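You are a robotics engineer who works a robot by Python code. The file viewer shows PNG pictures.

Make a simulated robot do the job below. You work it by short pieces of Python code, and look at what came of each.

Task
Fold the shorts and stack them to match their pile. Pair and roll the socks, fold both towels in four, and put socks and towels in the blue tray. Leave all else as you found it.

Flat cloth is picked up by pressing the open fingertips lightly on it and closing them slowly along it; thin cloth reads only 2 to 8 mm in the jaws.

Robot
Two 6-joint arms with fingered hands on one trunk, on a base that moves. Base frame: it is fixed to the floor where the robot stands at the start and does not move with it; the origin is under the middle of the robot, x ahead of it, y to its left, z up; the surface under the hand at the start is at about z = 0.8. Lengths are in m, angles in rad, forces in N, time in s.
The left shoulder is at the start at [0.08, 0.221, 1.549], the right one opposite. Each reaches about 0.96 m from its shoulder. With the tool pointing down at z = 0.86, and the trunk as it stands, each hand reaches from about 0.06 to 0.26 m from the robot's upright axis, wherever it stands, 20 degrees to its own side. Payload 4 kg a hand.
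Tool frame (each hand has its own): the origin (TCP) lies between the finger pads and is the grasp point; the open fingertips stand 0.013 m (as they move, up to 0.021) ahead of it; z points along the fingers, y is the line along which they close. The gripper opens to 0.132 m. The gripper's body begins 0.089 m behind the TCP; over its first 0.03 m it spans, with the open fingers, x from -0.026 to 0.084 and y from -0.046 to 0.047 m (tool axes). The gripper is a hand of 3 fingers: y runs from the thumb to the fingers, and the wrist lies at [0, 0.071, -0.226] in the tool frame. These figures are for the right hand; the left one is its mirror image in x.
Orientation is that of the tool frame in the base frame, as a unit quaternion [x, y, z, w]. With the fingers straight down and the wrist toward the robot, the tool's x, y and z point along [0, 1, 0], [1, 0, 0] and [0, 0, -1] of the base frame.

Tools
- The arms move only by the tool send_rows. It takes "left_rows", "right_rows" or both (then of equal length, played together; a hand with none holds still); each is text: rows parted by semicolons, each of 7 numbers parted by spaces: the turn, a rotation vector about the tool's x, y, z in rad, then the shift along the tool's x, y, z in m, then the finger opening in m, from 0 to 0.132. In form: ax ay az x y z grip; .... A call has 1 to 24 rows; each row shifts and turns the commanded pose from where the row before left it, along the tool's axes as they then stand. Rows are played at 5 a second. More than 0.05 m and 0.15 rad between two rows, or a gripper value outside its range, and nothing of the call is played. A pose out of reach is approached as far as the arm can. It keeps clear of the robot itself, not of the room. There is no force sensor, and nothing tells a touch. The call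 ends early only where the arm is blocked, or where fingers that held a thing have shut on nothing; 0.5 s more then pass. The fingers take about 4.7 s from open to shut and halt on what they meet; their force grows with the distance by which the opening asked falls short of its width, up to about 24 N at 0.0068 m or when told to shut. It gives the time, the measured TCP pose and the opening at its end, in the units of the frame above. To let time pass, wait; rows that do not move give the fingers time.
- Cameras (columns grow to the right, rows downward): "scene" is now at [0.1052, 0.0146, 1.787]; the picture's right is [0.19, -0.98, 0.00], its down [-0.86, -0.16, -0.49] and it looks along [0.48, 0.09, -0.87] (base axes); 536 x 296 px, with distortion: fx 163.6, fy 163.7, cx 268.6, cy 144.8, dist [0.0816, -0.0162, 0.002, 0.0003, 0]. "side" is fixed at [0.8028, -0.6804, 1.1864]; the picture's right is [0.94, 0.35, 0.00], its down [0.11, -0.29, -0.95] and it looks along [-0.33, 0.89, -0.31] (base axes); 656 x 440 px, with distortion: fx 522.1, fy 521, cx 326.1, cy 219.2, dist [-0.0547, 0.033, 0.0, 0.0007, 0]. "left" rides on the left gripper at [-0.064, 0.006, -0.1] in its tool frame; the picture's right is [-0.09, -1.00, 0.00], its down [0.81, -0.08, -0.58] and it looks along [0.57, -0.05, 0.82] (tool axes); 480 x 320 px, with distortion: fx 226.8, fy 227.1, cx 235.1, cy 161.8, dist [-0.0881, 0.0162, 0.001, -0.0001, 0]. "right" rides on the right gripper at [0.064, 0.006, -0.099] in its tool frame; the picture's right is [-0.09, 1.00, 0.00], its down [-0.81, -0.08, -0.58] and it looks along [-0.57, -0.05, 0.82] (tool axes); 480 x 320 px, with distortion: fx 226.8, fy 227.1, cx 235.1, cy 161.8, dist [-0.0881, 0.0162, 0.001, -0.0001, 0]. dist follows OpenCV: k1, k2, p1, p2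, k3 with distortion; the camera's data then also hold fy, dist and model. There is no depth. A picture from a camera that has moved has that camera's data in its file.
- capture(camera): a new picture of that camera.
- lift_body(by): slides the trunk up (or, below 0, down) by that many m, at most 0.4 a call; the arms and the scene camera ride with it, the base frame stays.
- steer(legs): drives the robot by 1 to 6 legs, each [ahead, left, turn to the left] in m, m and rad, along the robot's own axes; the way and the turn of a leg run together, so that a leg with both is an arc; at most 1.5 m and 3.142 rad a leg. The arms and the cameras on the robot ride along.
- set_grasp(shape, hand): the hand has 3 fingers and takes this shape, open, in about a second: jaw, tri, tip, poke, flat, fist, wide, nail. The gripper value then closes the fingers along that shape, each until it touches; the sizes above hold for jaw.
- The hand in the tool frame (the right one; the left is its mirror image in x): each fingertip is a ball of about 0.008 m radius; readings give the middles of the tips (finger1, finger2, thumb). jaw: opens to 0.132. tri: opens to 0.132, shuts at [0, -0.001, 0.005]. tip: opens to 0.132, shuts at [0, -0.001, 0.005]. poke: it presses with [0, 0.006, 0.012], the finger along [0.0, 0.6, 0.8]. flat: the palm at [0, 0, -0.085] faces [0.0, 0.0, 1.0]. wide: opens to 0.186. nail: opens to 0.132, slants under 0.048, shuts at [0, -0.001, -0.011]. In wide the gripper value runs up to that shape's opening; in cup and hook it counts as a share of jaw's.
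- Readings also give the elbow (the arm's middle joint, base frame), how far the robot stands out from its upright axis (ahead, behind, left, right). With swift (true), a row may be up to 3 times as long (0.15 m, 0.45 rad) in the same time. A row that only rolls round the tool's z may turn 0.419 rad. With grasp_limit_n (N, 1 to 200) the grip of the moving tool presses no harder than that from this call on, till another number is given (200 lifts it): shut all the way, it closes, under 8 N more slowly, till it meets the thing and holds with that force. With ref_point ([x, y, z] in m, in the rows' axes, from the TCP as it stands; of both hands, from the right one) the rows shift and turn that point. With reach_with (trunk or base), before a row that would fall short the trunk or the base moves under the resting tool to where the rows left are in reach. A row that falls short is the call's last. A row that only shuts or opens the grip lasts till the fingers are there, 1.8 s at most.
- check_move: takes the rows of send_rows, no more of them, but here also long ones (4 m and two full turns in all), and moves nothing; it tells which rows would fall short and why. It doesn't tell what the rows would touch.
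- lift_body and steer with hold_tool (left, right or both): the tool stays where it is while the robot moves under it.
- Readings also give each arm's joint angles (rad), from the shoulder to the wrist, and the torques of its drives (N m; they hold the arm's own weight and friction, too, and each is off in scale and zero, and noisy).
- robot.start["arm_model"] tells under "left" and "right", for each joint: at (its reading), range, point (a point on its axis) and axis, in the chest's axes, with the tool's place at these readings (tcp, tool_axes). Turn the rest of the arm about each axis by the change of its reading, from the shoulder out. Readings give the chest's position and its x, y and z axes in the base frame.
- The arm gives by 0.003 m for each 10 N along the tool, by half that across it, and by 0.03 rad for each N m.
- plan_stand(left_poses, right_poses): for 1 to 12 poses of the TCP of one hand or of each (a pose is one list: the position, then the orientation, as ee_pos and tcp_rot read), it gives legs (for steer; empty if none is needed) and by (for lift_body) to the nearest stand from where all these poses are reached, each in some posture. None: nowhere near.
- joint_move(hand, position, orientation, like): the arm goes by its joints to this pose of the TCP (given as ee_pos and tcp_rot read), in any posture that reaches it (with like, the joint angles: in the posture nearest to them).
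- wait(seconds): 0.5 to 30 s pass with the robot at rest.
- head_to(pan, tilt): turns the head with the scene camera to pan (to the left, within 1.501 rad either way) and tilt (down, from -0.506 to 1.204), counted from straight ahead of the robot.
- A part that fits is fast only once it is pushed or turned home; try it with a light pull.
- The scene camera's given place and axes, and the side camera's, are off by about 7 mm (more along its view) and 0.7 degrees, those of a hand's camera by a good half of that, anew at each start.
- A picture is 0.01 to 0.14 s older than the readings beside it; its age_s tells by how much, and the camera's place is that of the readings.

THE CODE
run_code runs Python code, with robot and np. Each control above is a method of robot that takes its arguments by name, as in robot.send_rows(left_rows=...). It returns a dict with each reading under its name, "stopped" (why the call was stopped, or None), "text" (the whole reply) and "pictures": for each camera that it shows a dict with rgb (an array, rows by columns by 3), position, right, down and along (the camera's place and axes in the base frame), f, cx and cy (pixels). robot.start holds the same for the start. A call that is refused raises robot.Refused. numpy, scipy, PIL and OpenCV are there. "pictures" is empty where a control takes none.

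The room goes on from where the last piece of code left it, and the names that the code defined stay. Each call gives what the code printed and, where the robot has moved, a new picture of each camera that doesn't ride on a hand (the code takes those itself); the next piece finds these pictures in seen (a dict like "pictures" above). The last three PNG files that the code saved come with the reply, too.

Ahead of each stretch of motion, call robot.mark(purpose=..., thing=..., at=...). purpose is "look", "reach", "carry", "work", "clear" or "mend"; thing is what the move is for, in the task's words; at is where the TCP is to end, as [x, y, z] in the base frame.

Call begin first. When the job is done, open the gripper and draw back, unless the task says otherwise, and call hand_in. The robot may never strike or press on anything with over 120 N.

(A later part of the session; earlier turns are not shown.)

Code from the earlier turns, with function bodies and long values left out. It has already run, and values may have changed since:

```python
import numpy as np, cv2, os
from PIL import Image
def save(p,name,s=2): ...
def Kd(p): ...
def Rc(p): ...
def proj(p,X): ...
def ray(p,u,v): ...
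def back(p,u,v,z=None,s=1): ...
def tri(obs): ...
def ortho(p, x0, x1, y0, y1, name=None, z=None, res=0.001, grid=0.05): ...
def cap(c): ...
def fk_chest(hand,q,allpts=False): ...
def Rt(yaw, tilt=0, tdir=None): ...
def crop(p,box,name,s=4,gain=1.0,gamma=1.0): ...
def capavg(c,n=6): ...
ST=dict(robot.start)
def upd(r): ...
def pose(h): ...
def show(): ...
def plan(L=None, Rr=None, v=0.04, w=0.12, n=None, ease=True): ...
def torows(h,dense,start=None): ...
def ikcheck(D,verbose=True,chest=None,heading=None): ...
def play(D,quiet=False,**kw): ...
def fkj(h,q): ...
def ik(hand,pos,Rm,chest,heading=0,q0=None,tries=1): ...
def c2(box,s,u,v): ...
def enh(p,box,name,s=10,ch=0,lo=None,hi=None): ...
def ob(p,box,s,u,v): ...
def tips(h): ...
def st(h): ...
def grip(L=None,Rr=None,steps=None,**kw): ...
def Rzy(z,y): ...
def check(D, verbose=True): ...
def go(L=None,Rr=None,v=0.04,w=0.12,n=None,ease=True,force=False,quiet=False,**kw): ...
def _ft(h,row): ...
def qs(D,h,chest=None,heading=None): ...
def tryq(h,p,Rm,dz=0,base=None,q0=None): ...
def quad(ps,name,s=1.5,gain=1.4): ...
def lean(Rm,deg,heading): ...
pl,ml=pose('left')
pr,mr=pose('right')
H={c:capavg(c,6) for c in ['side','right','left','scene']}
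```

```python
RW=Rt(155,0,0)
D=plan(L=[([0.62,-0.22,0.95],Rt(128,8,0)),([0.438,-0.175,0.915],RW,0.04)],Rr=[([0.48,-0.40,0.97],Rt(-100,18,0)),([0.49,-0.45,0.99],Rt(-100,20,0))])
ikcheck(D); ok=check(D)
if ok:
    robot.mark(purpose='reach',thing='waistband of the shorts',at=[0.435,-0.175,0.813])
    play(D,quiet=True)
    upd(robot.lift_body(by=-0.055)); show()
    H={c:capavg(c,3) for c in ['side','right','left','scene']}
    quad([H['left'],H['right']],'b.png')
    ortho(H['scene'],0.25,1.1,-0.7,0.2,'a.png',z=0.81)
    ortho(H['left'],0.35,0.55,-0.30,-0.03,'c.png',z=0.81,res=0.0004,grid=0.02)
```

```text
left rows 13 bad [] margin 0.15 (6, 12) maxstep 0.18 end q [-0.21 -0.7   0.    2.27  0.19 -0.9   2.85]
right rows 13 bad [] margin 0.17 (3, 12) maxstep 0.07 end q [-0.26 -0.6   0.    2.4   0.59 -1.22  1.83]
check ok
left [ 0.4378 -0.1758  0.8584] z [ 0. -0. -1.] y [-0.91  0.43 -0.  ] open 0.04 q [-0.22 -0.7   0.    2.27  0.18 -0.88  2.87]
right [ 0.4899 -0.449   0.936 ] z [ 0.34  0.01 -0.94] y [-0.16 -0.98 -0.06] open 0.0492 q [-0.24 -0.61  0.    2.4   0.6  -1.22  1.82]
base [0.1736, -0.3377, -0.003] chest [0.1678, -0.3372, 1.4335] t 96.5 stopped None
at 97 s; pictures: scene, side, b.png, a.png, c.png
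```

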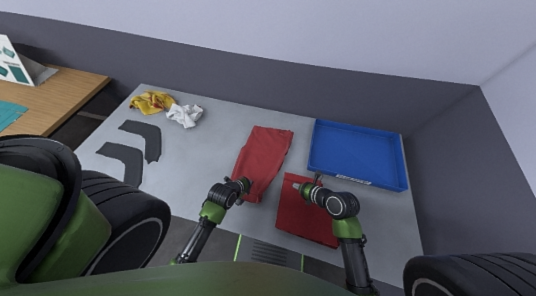

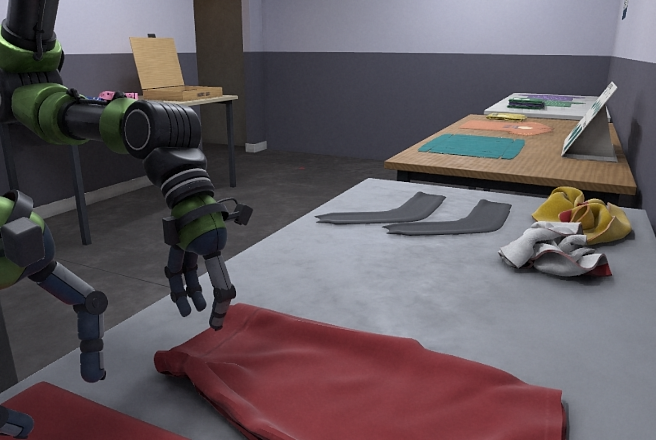

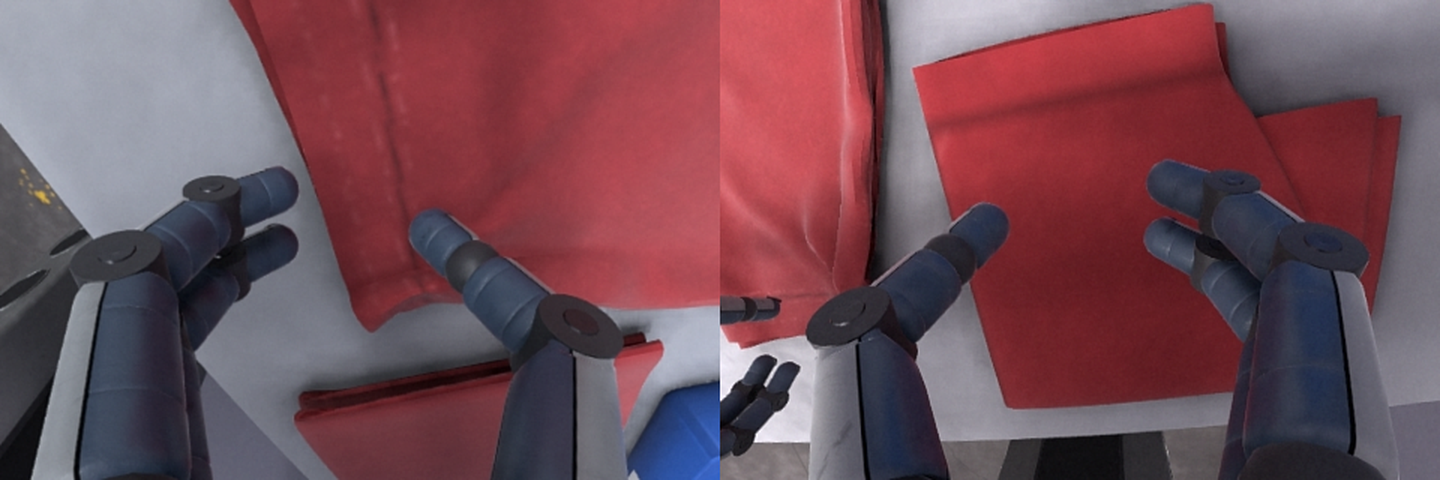

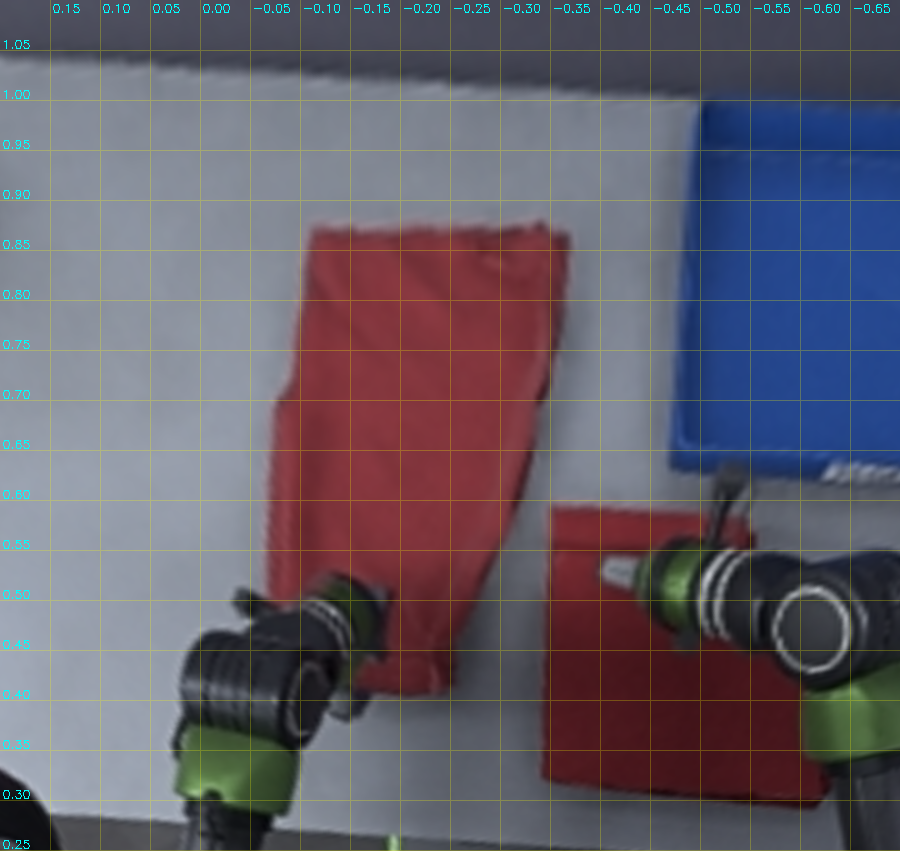

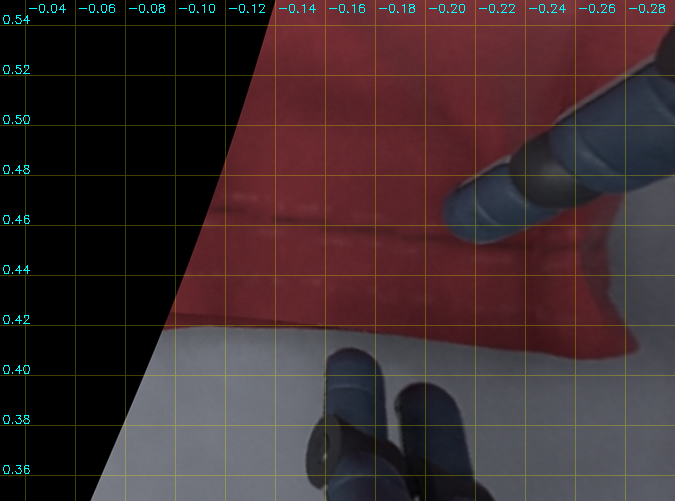

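```python
RW=Rt(156,4,-24)
G=np.array([0.434,-0.178,0.814])
go(L=[(G+[0,0,0.02],RW,0.05),(G,RW,0.05)],v=[0.02,0.01])
st('left'); a=cap('left')
grip(L=[0.025,0.0]); st('left'); b=cap('left')
robot.mark(purpose='work',thing='shorts: fold the waist over the legs',at=[0.925,-0.18,0.84])
go(L=[([0.455,-0.178,0.86],RW),([0.50,-0.178,0.905],Rt(155,2,0))],v=0.025)
c=cap('left'); d=cap('right'); quad([a,b,c,d],'a.png'); crop(cap('side'),(100,180,500,440),'b.png',3,gain=1.6)
```

```text
left rows 5 bad [] margin 0.15 (6, 0) maxstep 0.11 end q [-0.22 -0.72  0.    2.13  0.22 -0.67  2.83]
check ok
left err [0.0001 0.0002 0.0022] rot 0.008
left [ 0.4341 -0.1778  0.8162] z [ 0.06 -0.02 -1.  ] y [-0.91  0.4  -0.06] open 0.05 q [-0.25 -0.72  0.    2.14  0.18 -0.66  2.88]
right [ 0.4893 -0.4492  0.9354] z [ 0.34  0.01 -0.94] y [-0.16 -0.98 -0.06] open 0.0492 q [-0.24 -0.61  0.    2.4   0.6  -1.22  1.82]
base [0.1735, -0.3376, -0.003] chest [0.1669, -0.3374, 1.434] t 97.9 stopped None
left tips [[-0.0128, 0.0337, 0.0049], [0.0124, 0.0319, 0.0047], [-0.0004, -0.0343, 0.0051]] open 0.05 tau [-1.3, -6.05, 0.41, 6.91, -0.24, 0.31, -0.23]
[[ 0.4088 -0.1526  0.8092]
 [ 0.4003 -0.1764  0.8094]
 [ 0.4659 -0.1913  0.8133]]
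left tips [[-0.012, 0.0098, 0.0017], [0.012, 0.0113, 0.0018], [-0.0002, -0.0087, -0.0014]] open 0.0176 tau [-1.31, -7.04, 0.79, 8.77, -0.11, 0.25, -0.05]
[[ 0.4301 -0.1632  0.8121]
 [ 0.4191 -0.1846  0.8118]
 [ 0.442  -0.1814  0.8164]]
left rows 6 bad [] margin 0.15 (6, 0) maxstep 0.09 end q [-0.16 -0.53  0.    2.31  0.19 -1.09  2.84]
check ok
left err [ 0.0005  0.0004 -0.0011] rot 0.002
left [ 0.5005 -0.1776  0.9039] z [ 0.03 -0.   -1.  ] y [-0.91  0.42 -0.03] open 0.012 q [-0.17 -0.54  0.    2.32  0.19 -1.08  2.84]
right [ 0.4901 -0.4491  0.9351] z [ 0.34  0.01 -0.94] y [-0.16 -0.98 -0.06] open 0.0492 q [-0.24 -0.61  0.    2.4   0.6  -1.22  1.82]
base [0.1736, -0.3377, -0.003] chest [0.1683, -0.3373, 1.4338] t 101.1 stopped None
at 101 s; pictures: scene, side, a.png, b.png
```

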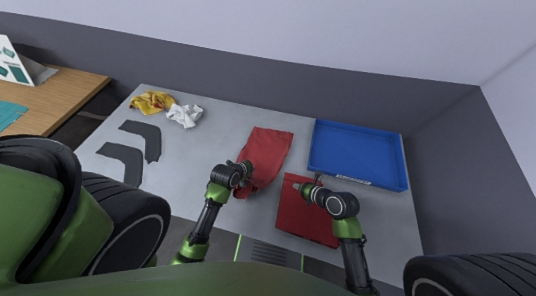

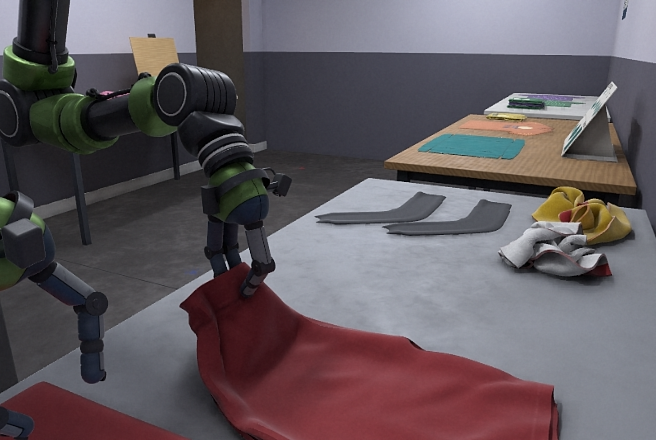

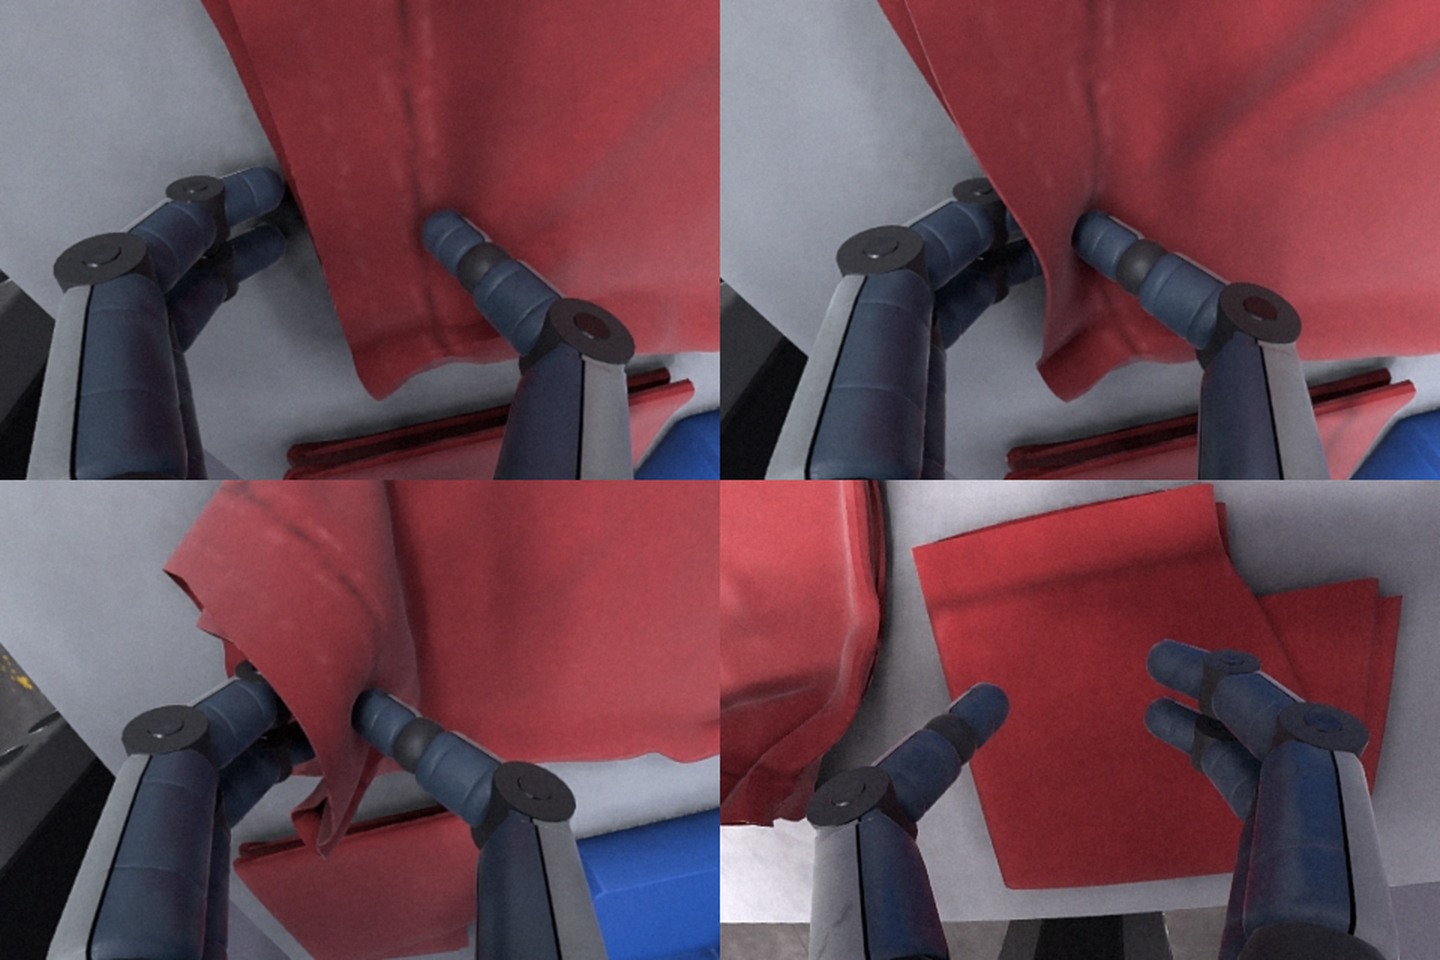

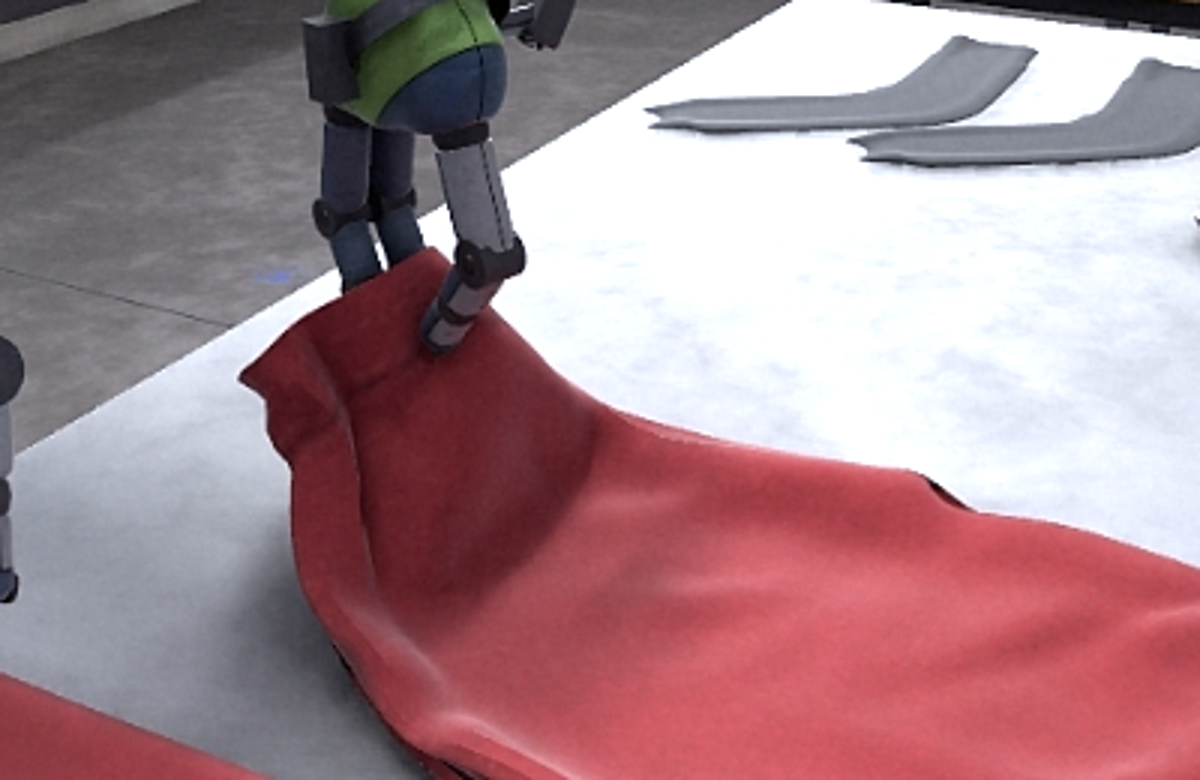

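```python
go(L=[([0.59,-0.178,0.96],Rt(155,3,0)),([0.70,-0.178,0.98],Rt(153,4,0)),([0.82,-0.178,0.93],Rt(152,4,0)),([0.895,-0.178,0.86],Rt(150,4,0))],v=0.03)
H={c:capavg(c,2) for c in ['side','right','left','scene']}
quad([H['left'],H['right']],'b.png'); save(H['side'],'c.png',2)
ortho(H['scene'],0.25,1.1,-0.7,0.2,'a.png',z=0.81)
```

```text
left rows 17 bad [] margin 0.17 (6, 2) maxstep 0.18 end q [-0.04  0.57  0.    0.93  0.41 -0.84  2.48]
check ok
left err [-0.     -0.0017 -0.0011] rot 0.002
left [ 0.895  -0.1797  0.8589] z [ 0.07 -0.   -1.  ] y [-0.86  0.5  -0.06] open 0.012 q [-0.05  0.55  0.    0.97  0.4  -0.85  2.49]
right [ 0.4908 -0.4492  0.9348] z [ 0.34  0.01 -0.94] y [-0.16 -0.98 -0.06] open 0.0492 q [-0.24 -0.61  0.    2.4   0.6  -1.22  1.82]
base [0.1735, -0.3377, -0.003] chest [0.1704, -0.3374, 1.4338] t 105.4 stopped None
at 106 s; pictures: scene, side, b.png, c.png, a.png
```

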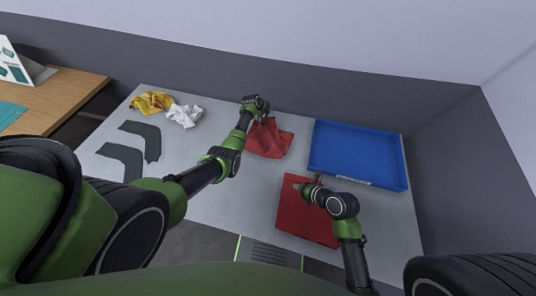

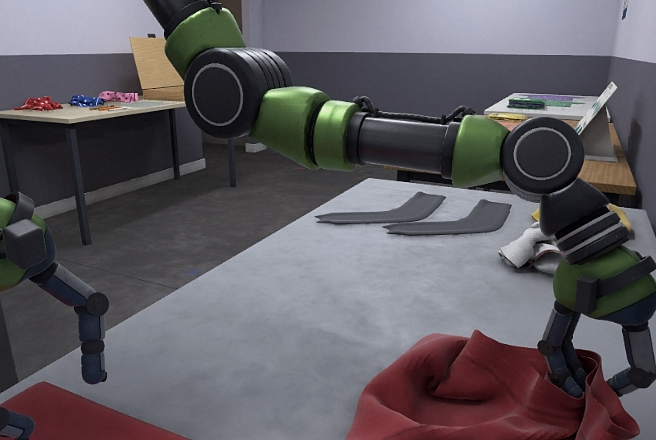

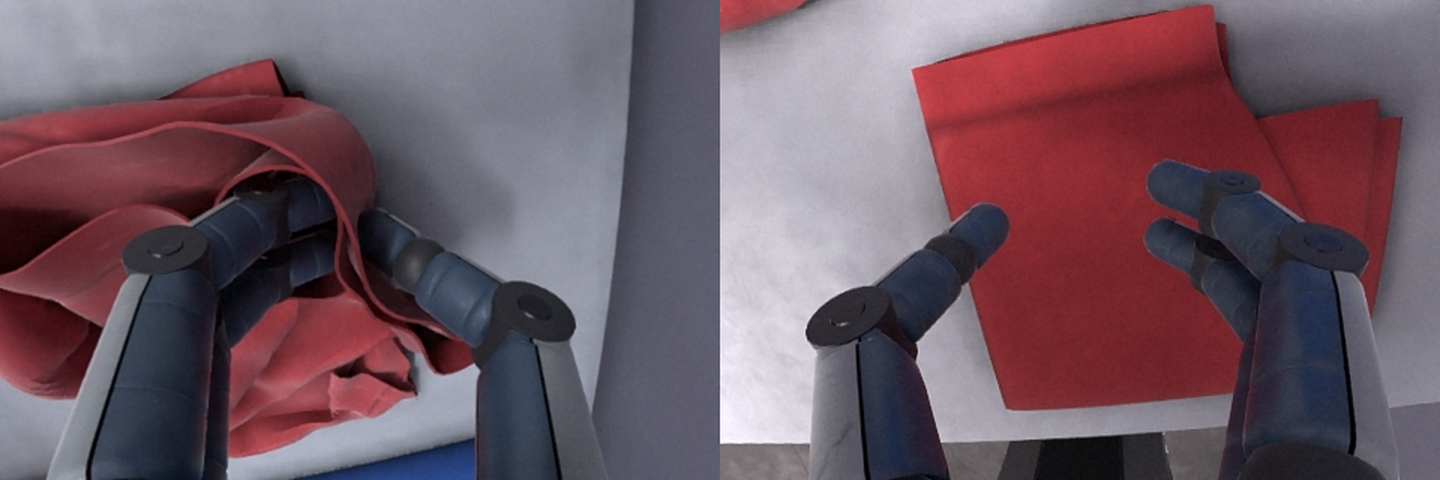

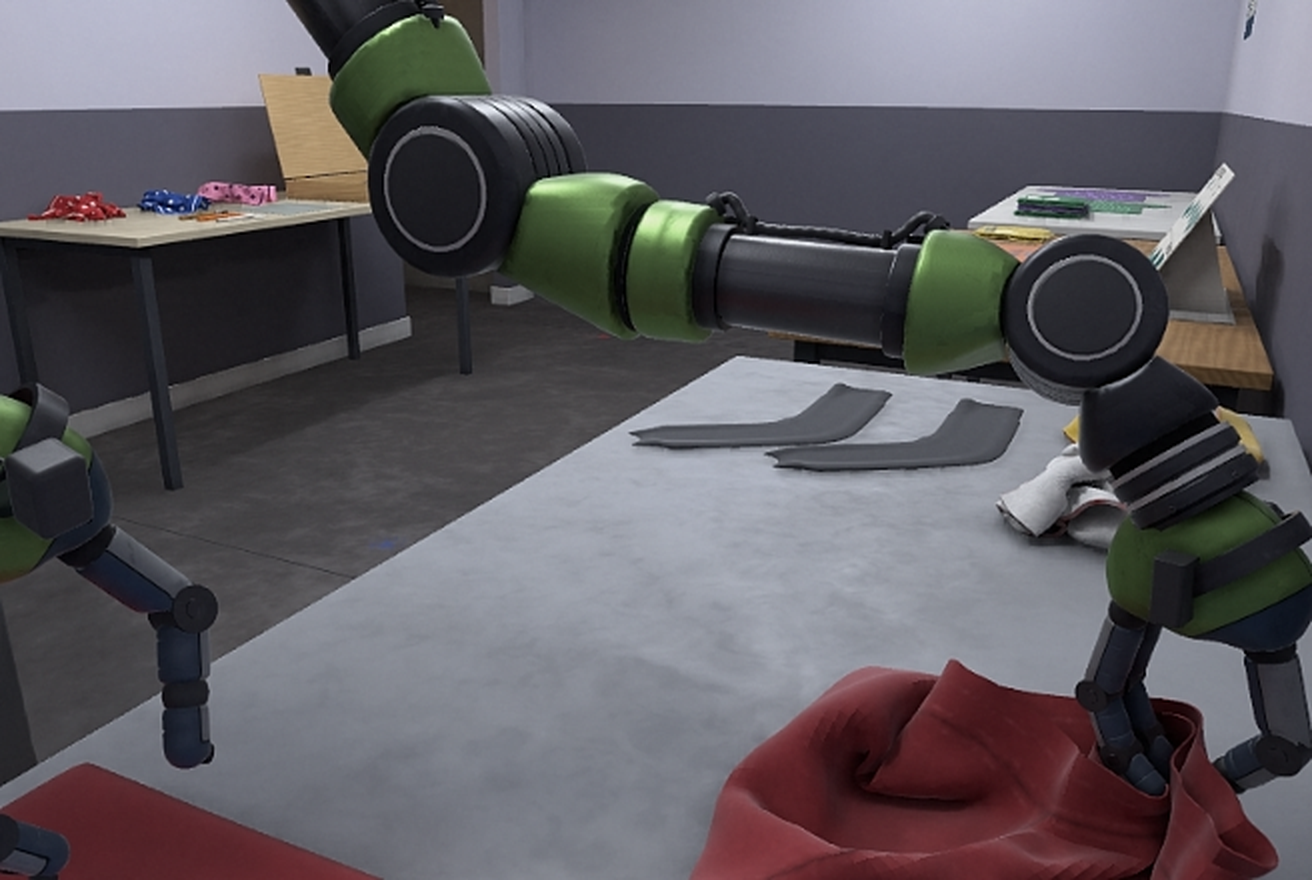

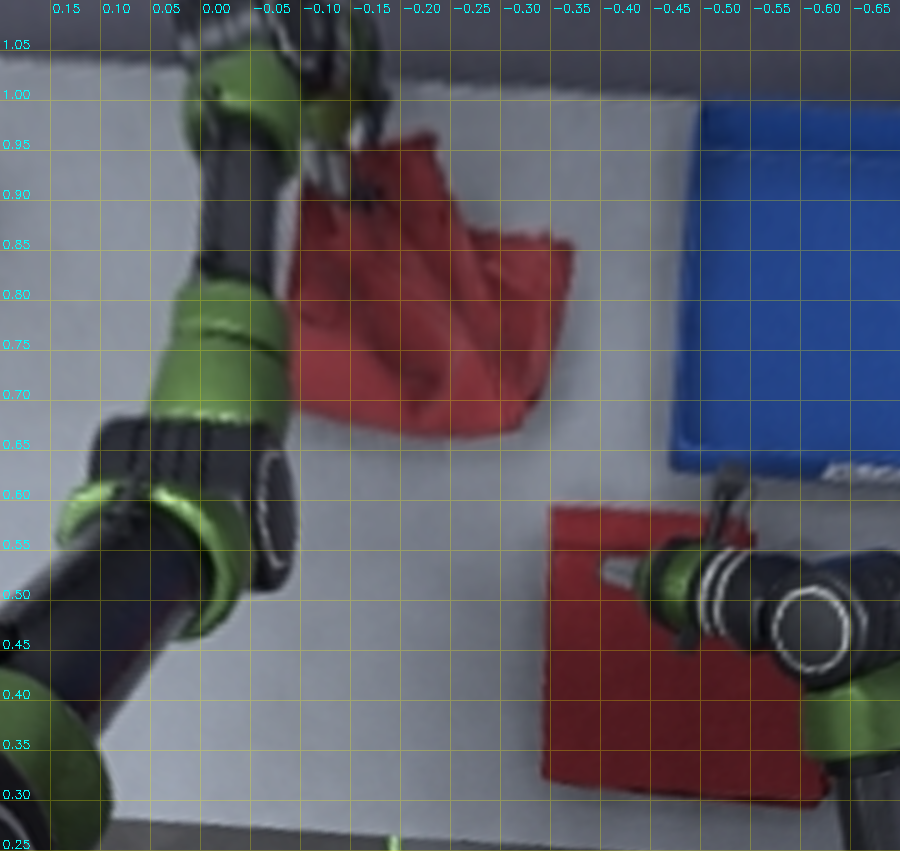

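```python
H={c:capavg(c,6) for c in ['side','right','left','scene']}
crop(H['side'],(330,290,656,440),'a.png',4.5,gain=1.9)
crop(H['left'],(0,20,360,320),'b.png',4,gain=1.7)
print(tri([(H['side'],478-6,330,1),(H['left'],2,275,1.5)]))
for z in [0.83,0.85,0.87,0.89]: print(z,back(H['side'],472,330,z), proj(H['left'],back(H['side'],472,330,z))*1.5)
```

```text
(array([ 0.77858864, -0.13240666,  0.8738803 ]), [0.0057, 0.0057])
0.83 [ 0.77123746 -0.04437112  0.83      ] [[-15000. -15000.]]
0.85 [ 0.77300864 -0.08006297  0.85      ] [[-121.88228026  127.91742705]]
0.87 [ 0.77477983 -0.11575483  0.87      ] [[-64.46470116 242.35720068]]
0.89 [ 0.77655102 -0.15144669  0.89      ] [[ -8.24732497 356.08160166]]
at 106 s; pictures: a.png, b.png
```

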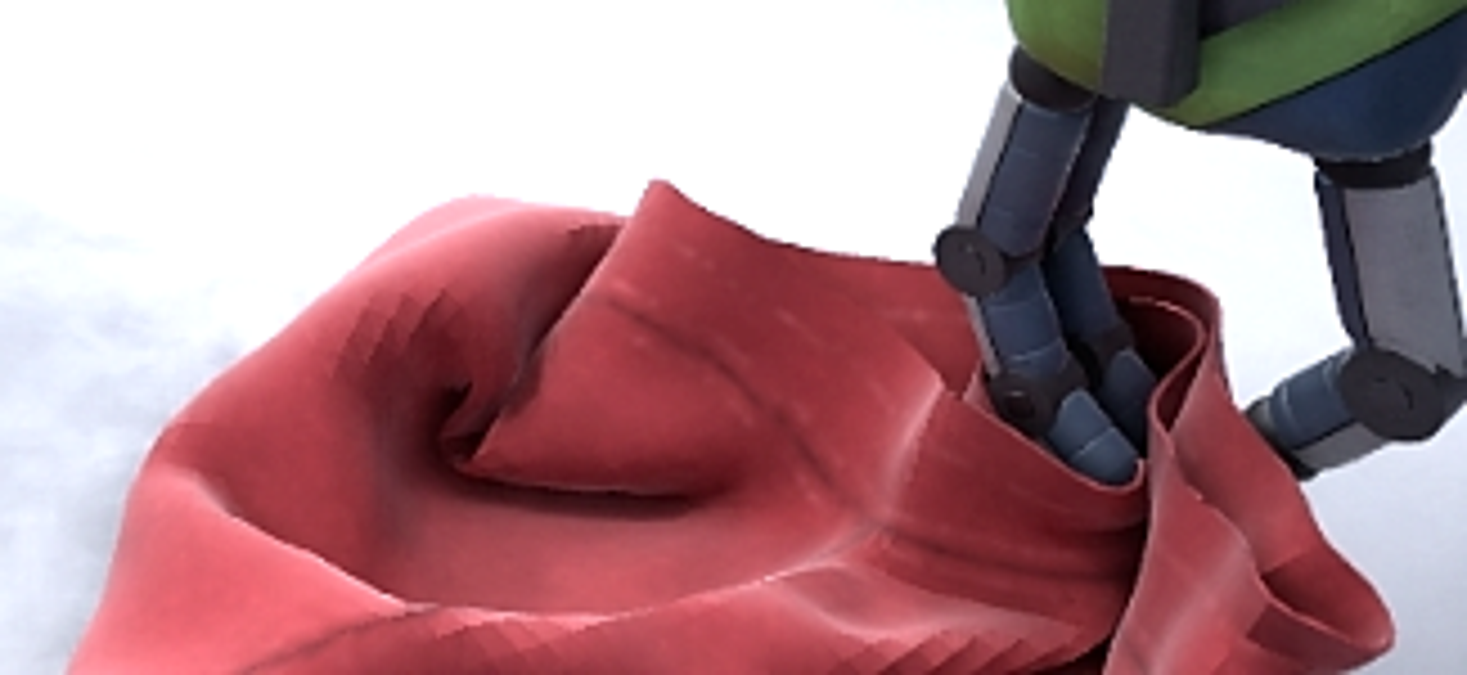

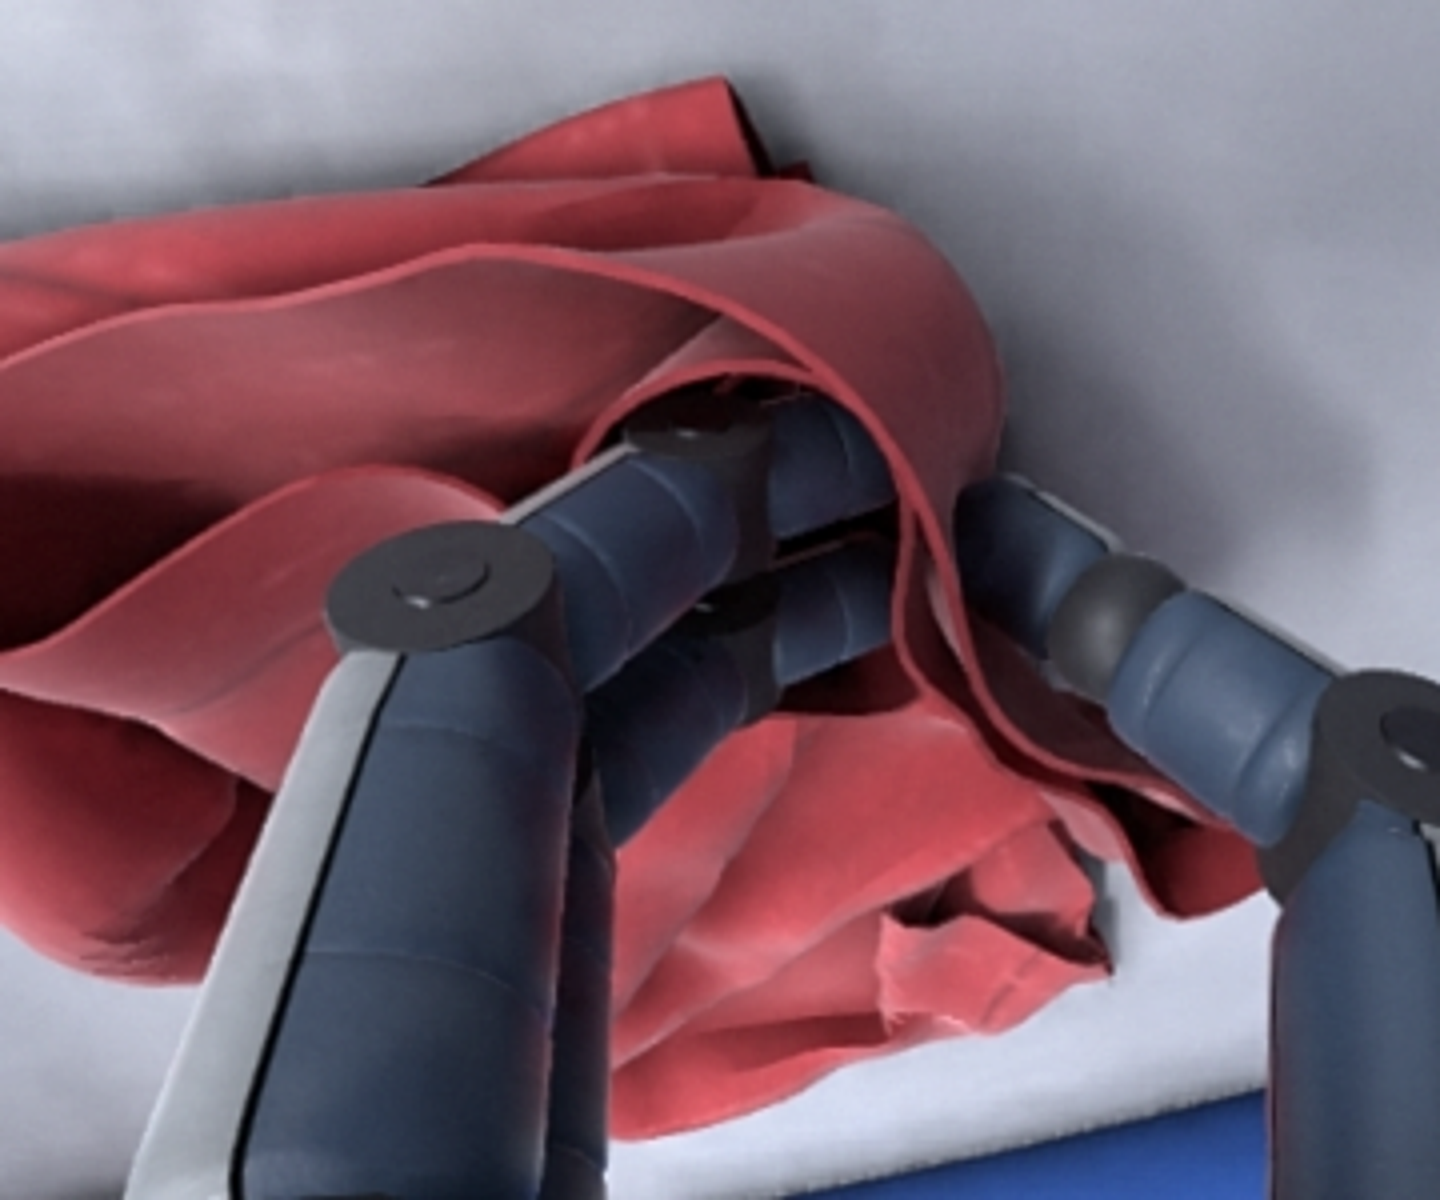

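```python
go(L=[([0.912,-0.178,0.835],Rt(150,6,0))],v=0.02,quiet=True)
grip(L=[0.035])
robot.mark(purpose='mend',thing='shorts: waistband corner that trailed behind',at=[0.79,-0.12,0.86])
go(L=[([0.925,-0.18,0.89],Rt(148,8,0),0.05),([0.90,-0.15,0.94],Rt(120,12,0),0.06),([0.85,-0.14,0.95],Rt(95,12,0),0.06)],v=0.03)
H={c:capavg(c,3) for c in ['side','right','left','scene']}
crop(H['side'],(330,250,656,440),'a.png',4.5,gain=1.9)
crop(H['left'],(0,0,480,320),'b.png',3,gain=1.5)
ortho(H['left'],0.6,1.0,-0.40,0.02,'c.png',z=0.83,res=0.0005,grid=0.02)
```

```text
check ok
left rows 11 bad [] margin 0.41 (5, 10) maxstep 0.12 end q [ 0.09  0.5   0.    1.32  0.72 -1.6   1.6 ]
check ok
left err [0.0004 0.0001 0.0003] rot 0.003
left [ 0.8504 -0.1399  0.9503] z [ 0.21  0.   -0.98] y [-0.08  1.   -0.02] open 0.0592 q [ 0.09  0.49  0.    1.34  0.72 -1.61  1.6 ]
right [ 0.4907 -0.449   0.9349] z [ 0.34  0.01 -0.94] y [-0.16 -0.98 -0.06] open 0.0492 q [-0.24 -0.61  0.    2.4   0.6  -1.22  1.82]
base [0.1735, -0.3377, -0.003] chest [0.1702, -0.3371, 1.4338] t 111.0 stopped None
at 111 s; pictures: scene, side, a.png, b.png, c.png
```

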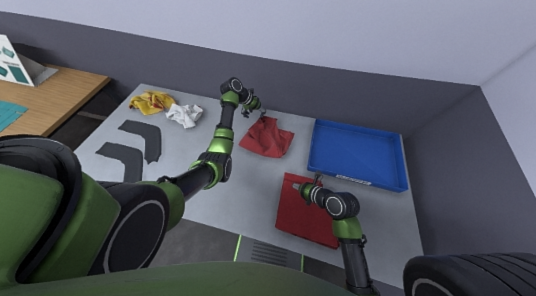

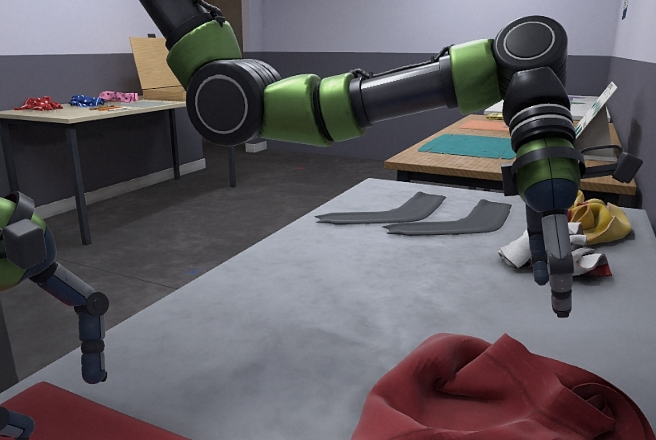

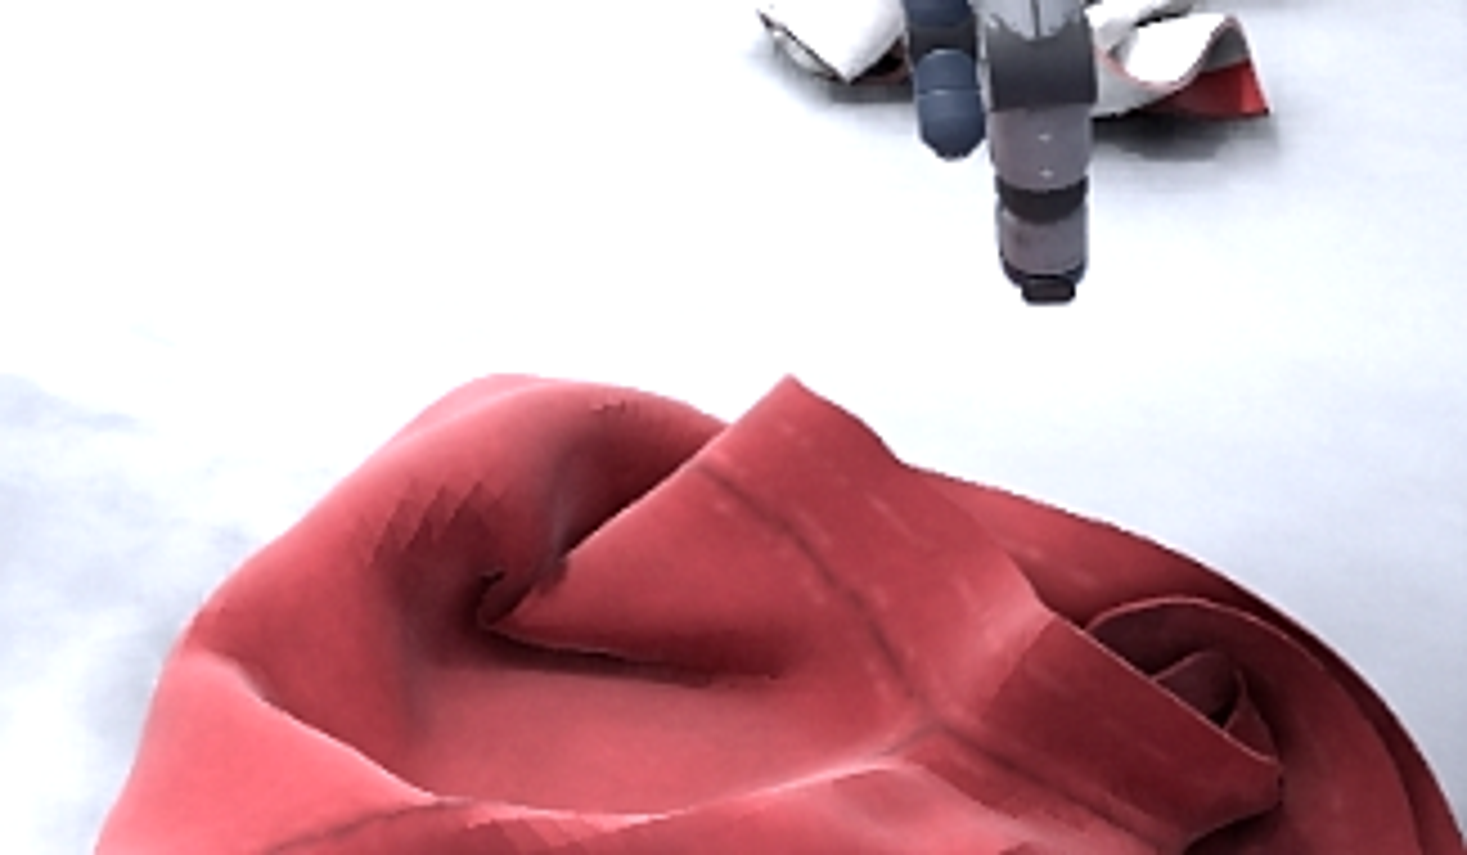

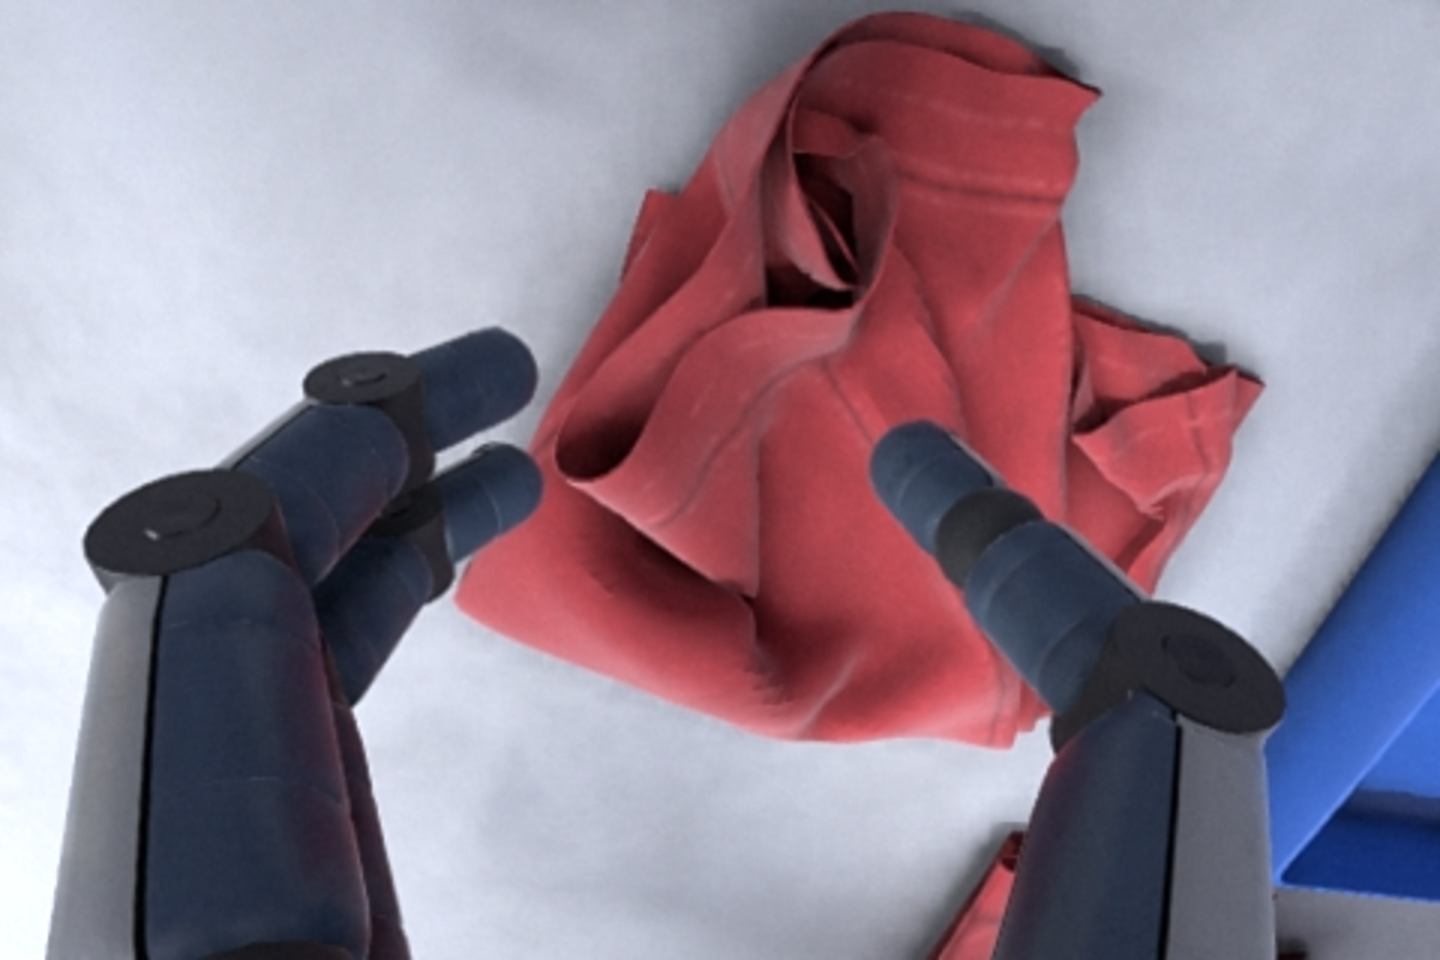

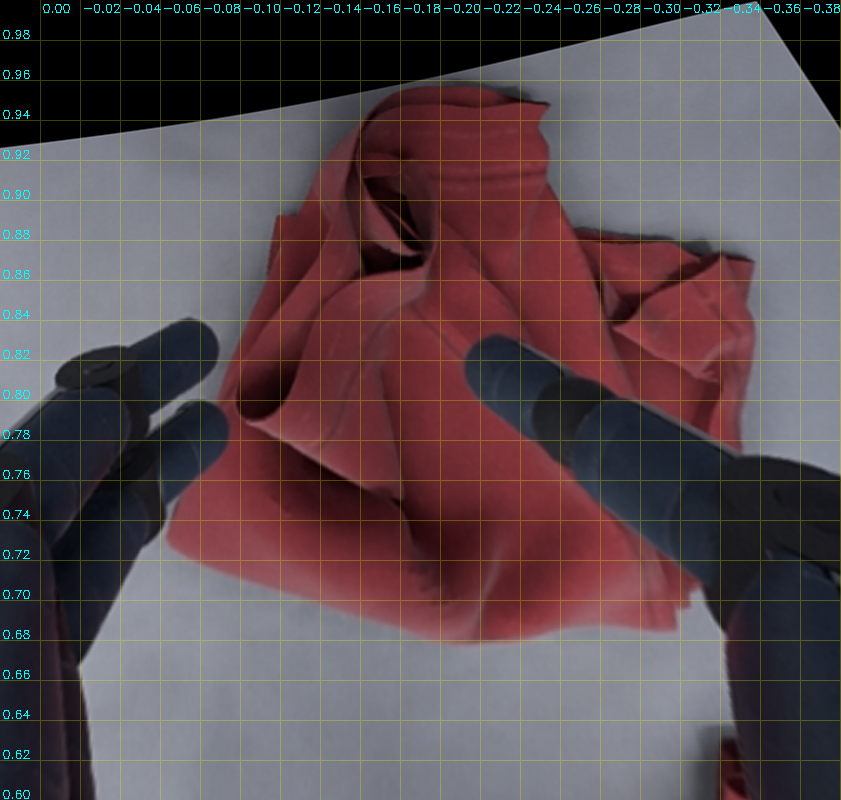

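```python
ch=np.array(ST['chest position'])
for tl in [15,22,30]:
  for yw in [-5,-20]:
    print(tl,yw,tryq('right',[0.70,-0.29,0.82],Rt(yw,tl,0)),tryq('right',[0.70,-0.29,0.88],Rt(yw,tl+8,0)))
D=plan(L=[([0.79,-0.11,0.94],Rt(125,10,0)),([0.73,-0.10,0.90],Rt(156,8,-15),0.07)],Rr=[([0.60,-0.38,0.94],Rt(-55,32,0)),([0.685,-0.292,0.89],Rt(-10,30,0),0.07)])
ikcheck(D); ok=check(D)
if ok:
    robot.mark(purpose='reach',thing='folded edge of the shorts',at=[0.72,-0.19,0.82])
    play(D)
    H={c:capavg(c,3) for c in ['side','right','left','scene']}
    crop(H['side'],(250,200,656,440),'a.png',3.5,gain=1.7)
    quad([H['left'],H['right']],'b.png')
    a=ortho(H['left'],0.6,0.9,-0.36,-0.02,z=0.82,res=0.0005,grid=0.02); b=ortho(H['right'],0.6,0.9,-0.42,-0.12,z=0.815,res=0.0005,grid=0.02)
    Image.fromarray(np.hstack([a,b])).save('c.png')
```

```text
15 -5 (array([-0.52,  0.44,  1.08,  0.27, -1.87,  0.63]), 0.0) (array([-0.55,  0.34,  1.4 ,  0.22, -1.96,  0.68]), 0.0)
15 -20 (array([-0.49,  0.4 ,  1.14,  0.39, -1.78,  0.84]), 0.0) (array([-0.52,  0.31,  1.45,  0.34, -1.86,  0.9 ]), 0.0)
22 -5 (array([-0.54,  0.36,  1.2 ,  0.21, -1.8 ,  0.64]), 0.0) (array([-0.58,  0.27,  1.48,  0.15, -1.87,  0.69]), 0.0)
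22 -20 (array([-0.52,  0.32,  1.25,  0.34, -1.7 ,  0.84]), 0.0) (array([-0.55,  0.24,  1.53,  0.27, -1.77,  0.89]), 0.0)
30 -5 (array([-0.58,  0.27,  1.31,  0.14, -1.7 ,  0.66]), 0.0) (array([-0.62,  0.2 ,  1.56,  0.07, -1.75,  0.7 ]), 0.0)
30 -20 (array([-0.55,  0.24,  1.35,  0.26, -1.6 ,  0.84]), 0.0) (array([-0.59,  0.16,  1.6 ,  0.19, -1.64,  0.88]), 0.0)
left rows 15 bad [] margin 0.42 (5, 0) maxstep 0.08 end q [ 0.14  0.04  0.    1.79  0.44 -1.11  2.53]
right rows 15 bad [] margin 0.13 (5, 14) maxstep 0.10 end q [-0.58  0.23  0.    1.57  0.2  -1.88  0.78]
check ok
left err [-0.0006 -0.0002 -0.0008] rot 0.003
right err [-0.0009 -0.0002  0.0003] rot 0.008
left [ 0.7294 -0.1002  0.8992] z [ 0.14 -0.04 -0.99] y [-0.9   0.41 -0.14] open 0.0692 q [ 0.14  0.03  0.    1.81  0.44 -1.12  2.53]
right [ 0.6841 -0.2922  0.8903] z [ 0.5  -0.01 -0.86] y [ 0.85 -0.17  0.5 ] open 0.0696 q [-0.59  0.22  0.    1.6   0.19 -1.88  0.78]
base [0.1736, -0.3376, -0.003] chest [0.1708, -0.3363, 1.4338] t 115.3 stopped None
at 115 s; pictures: scene, side, a.png, b.png, c.png
```

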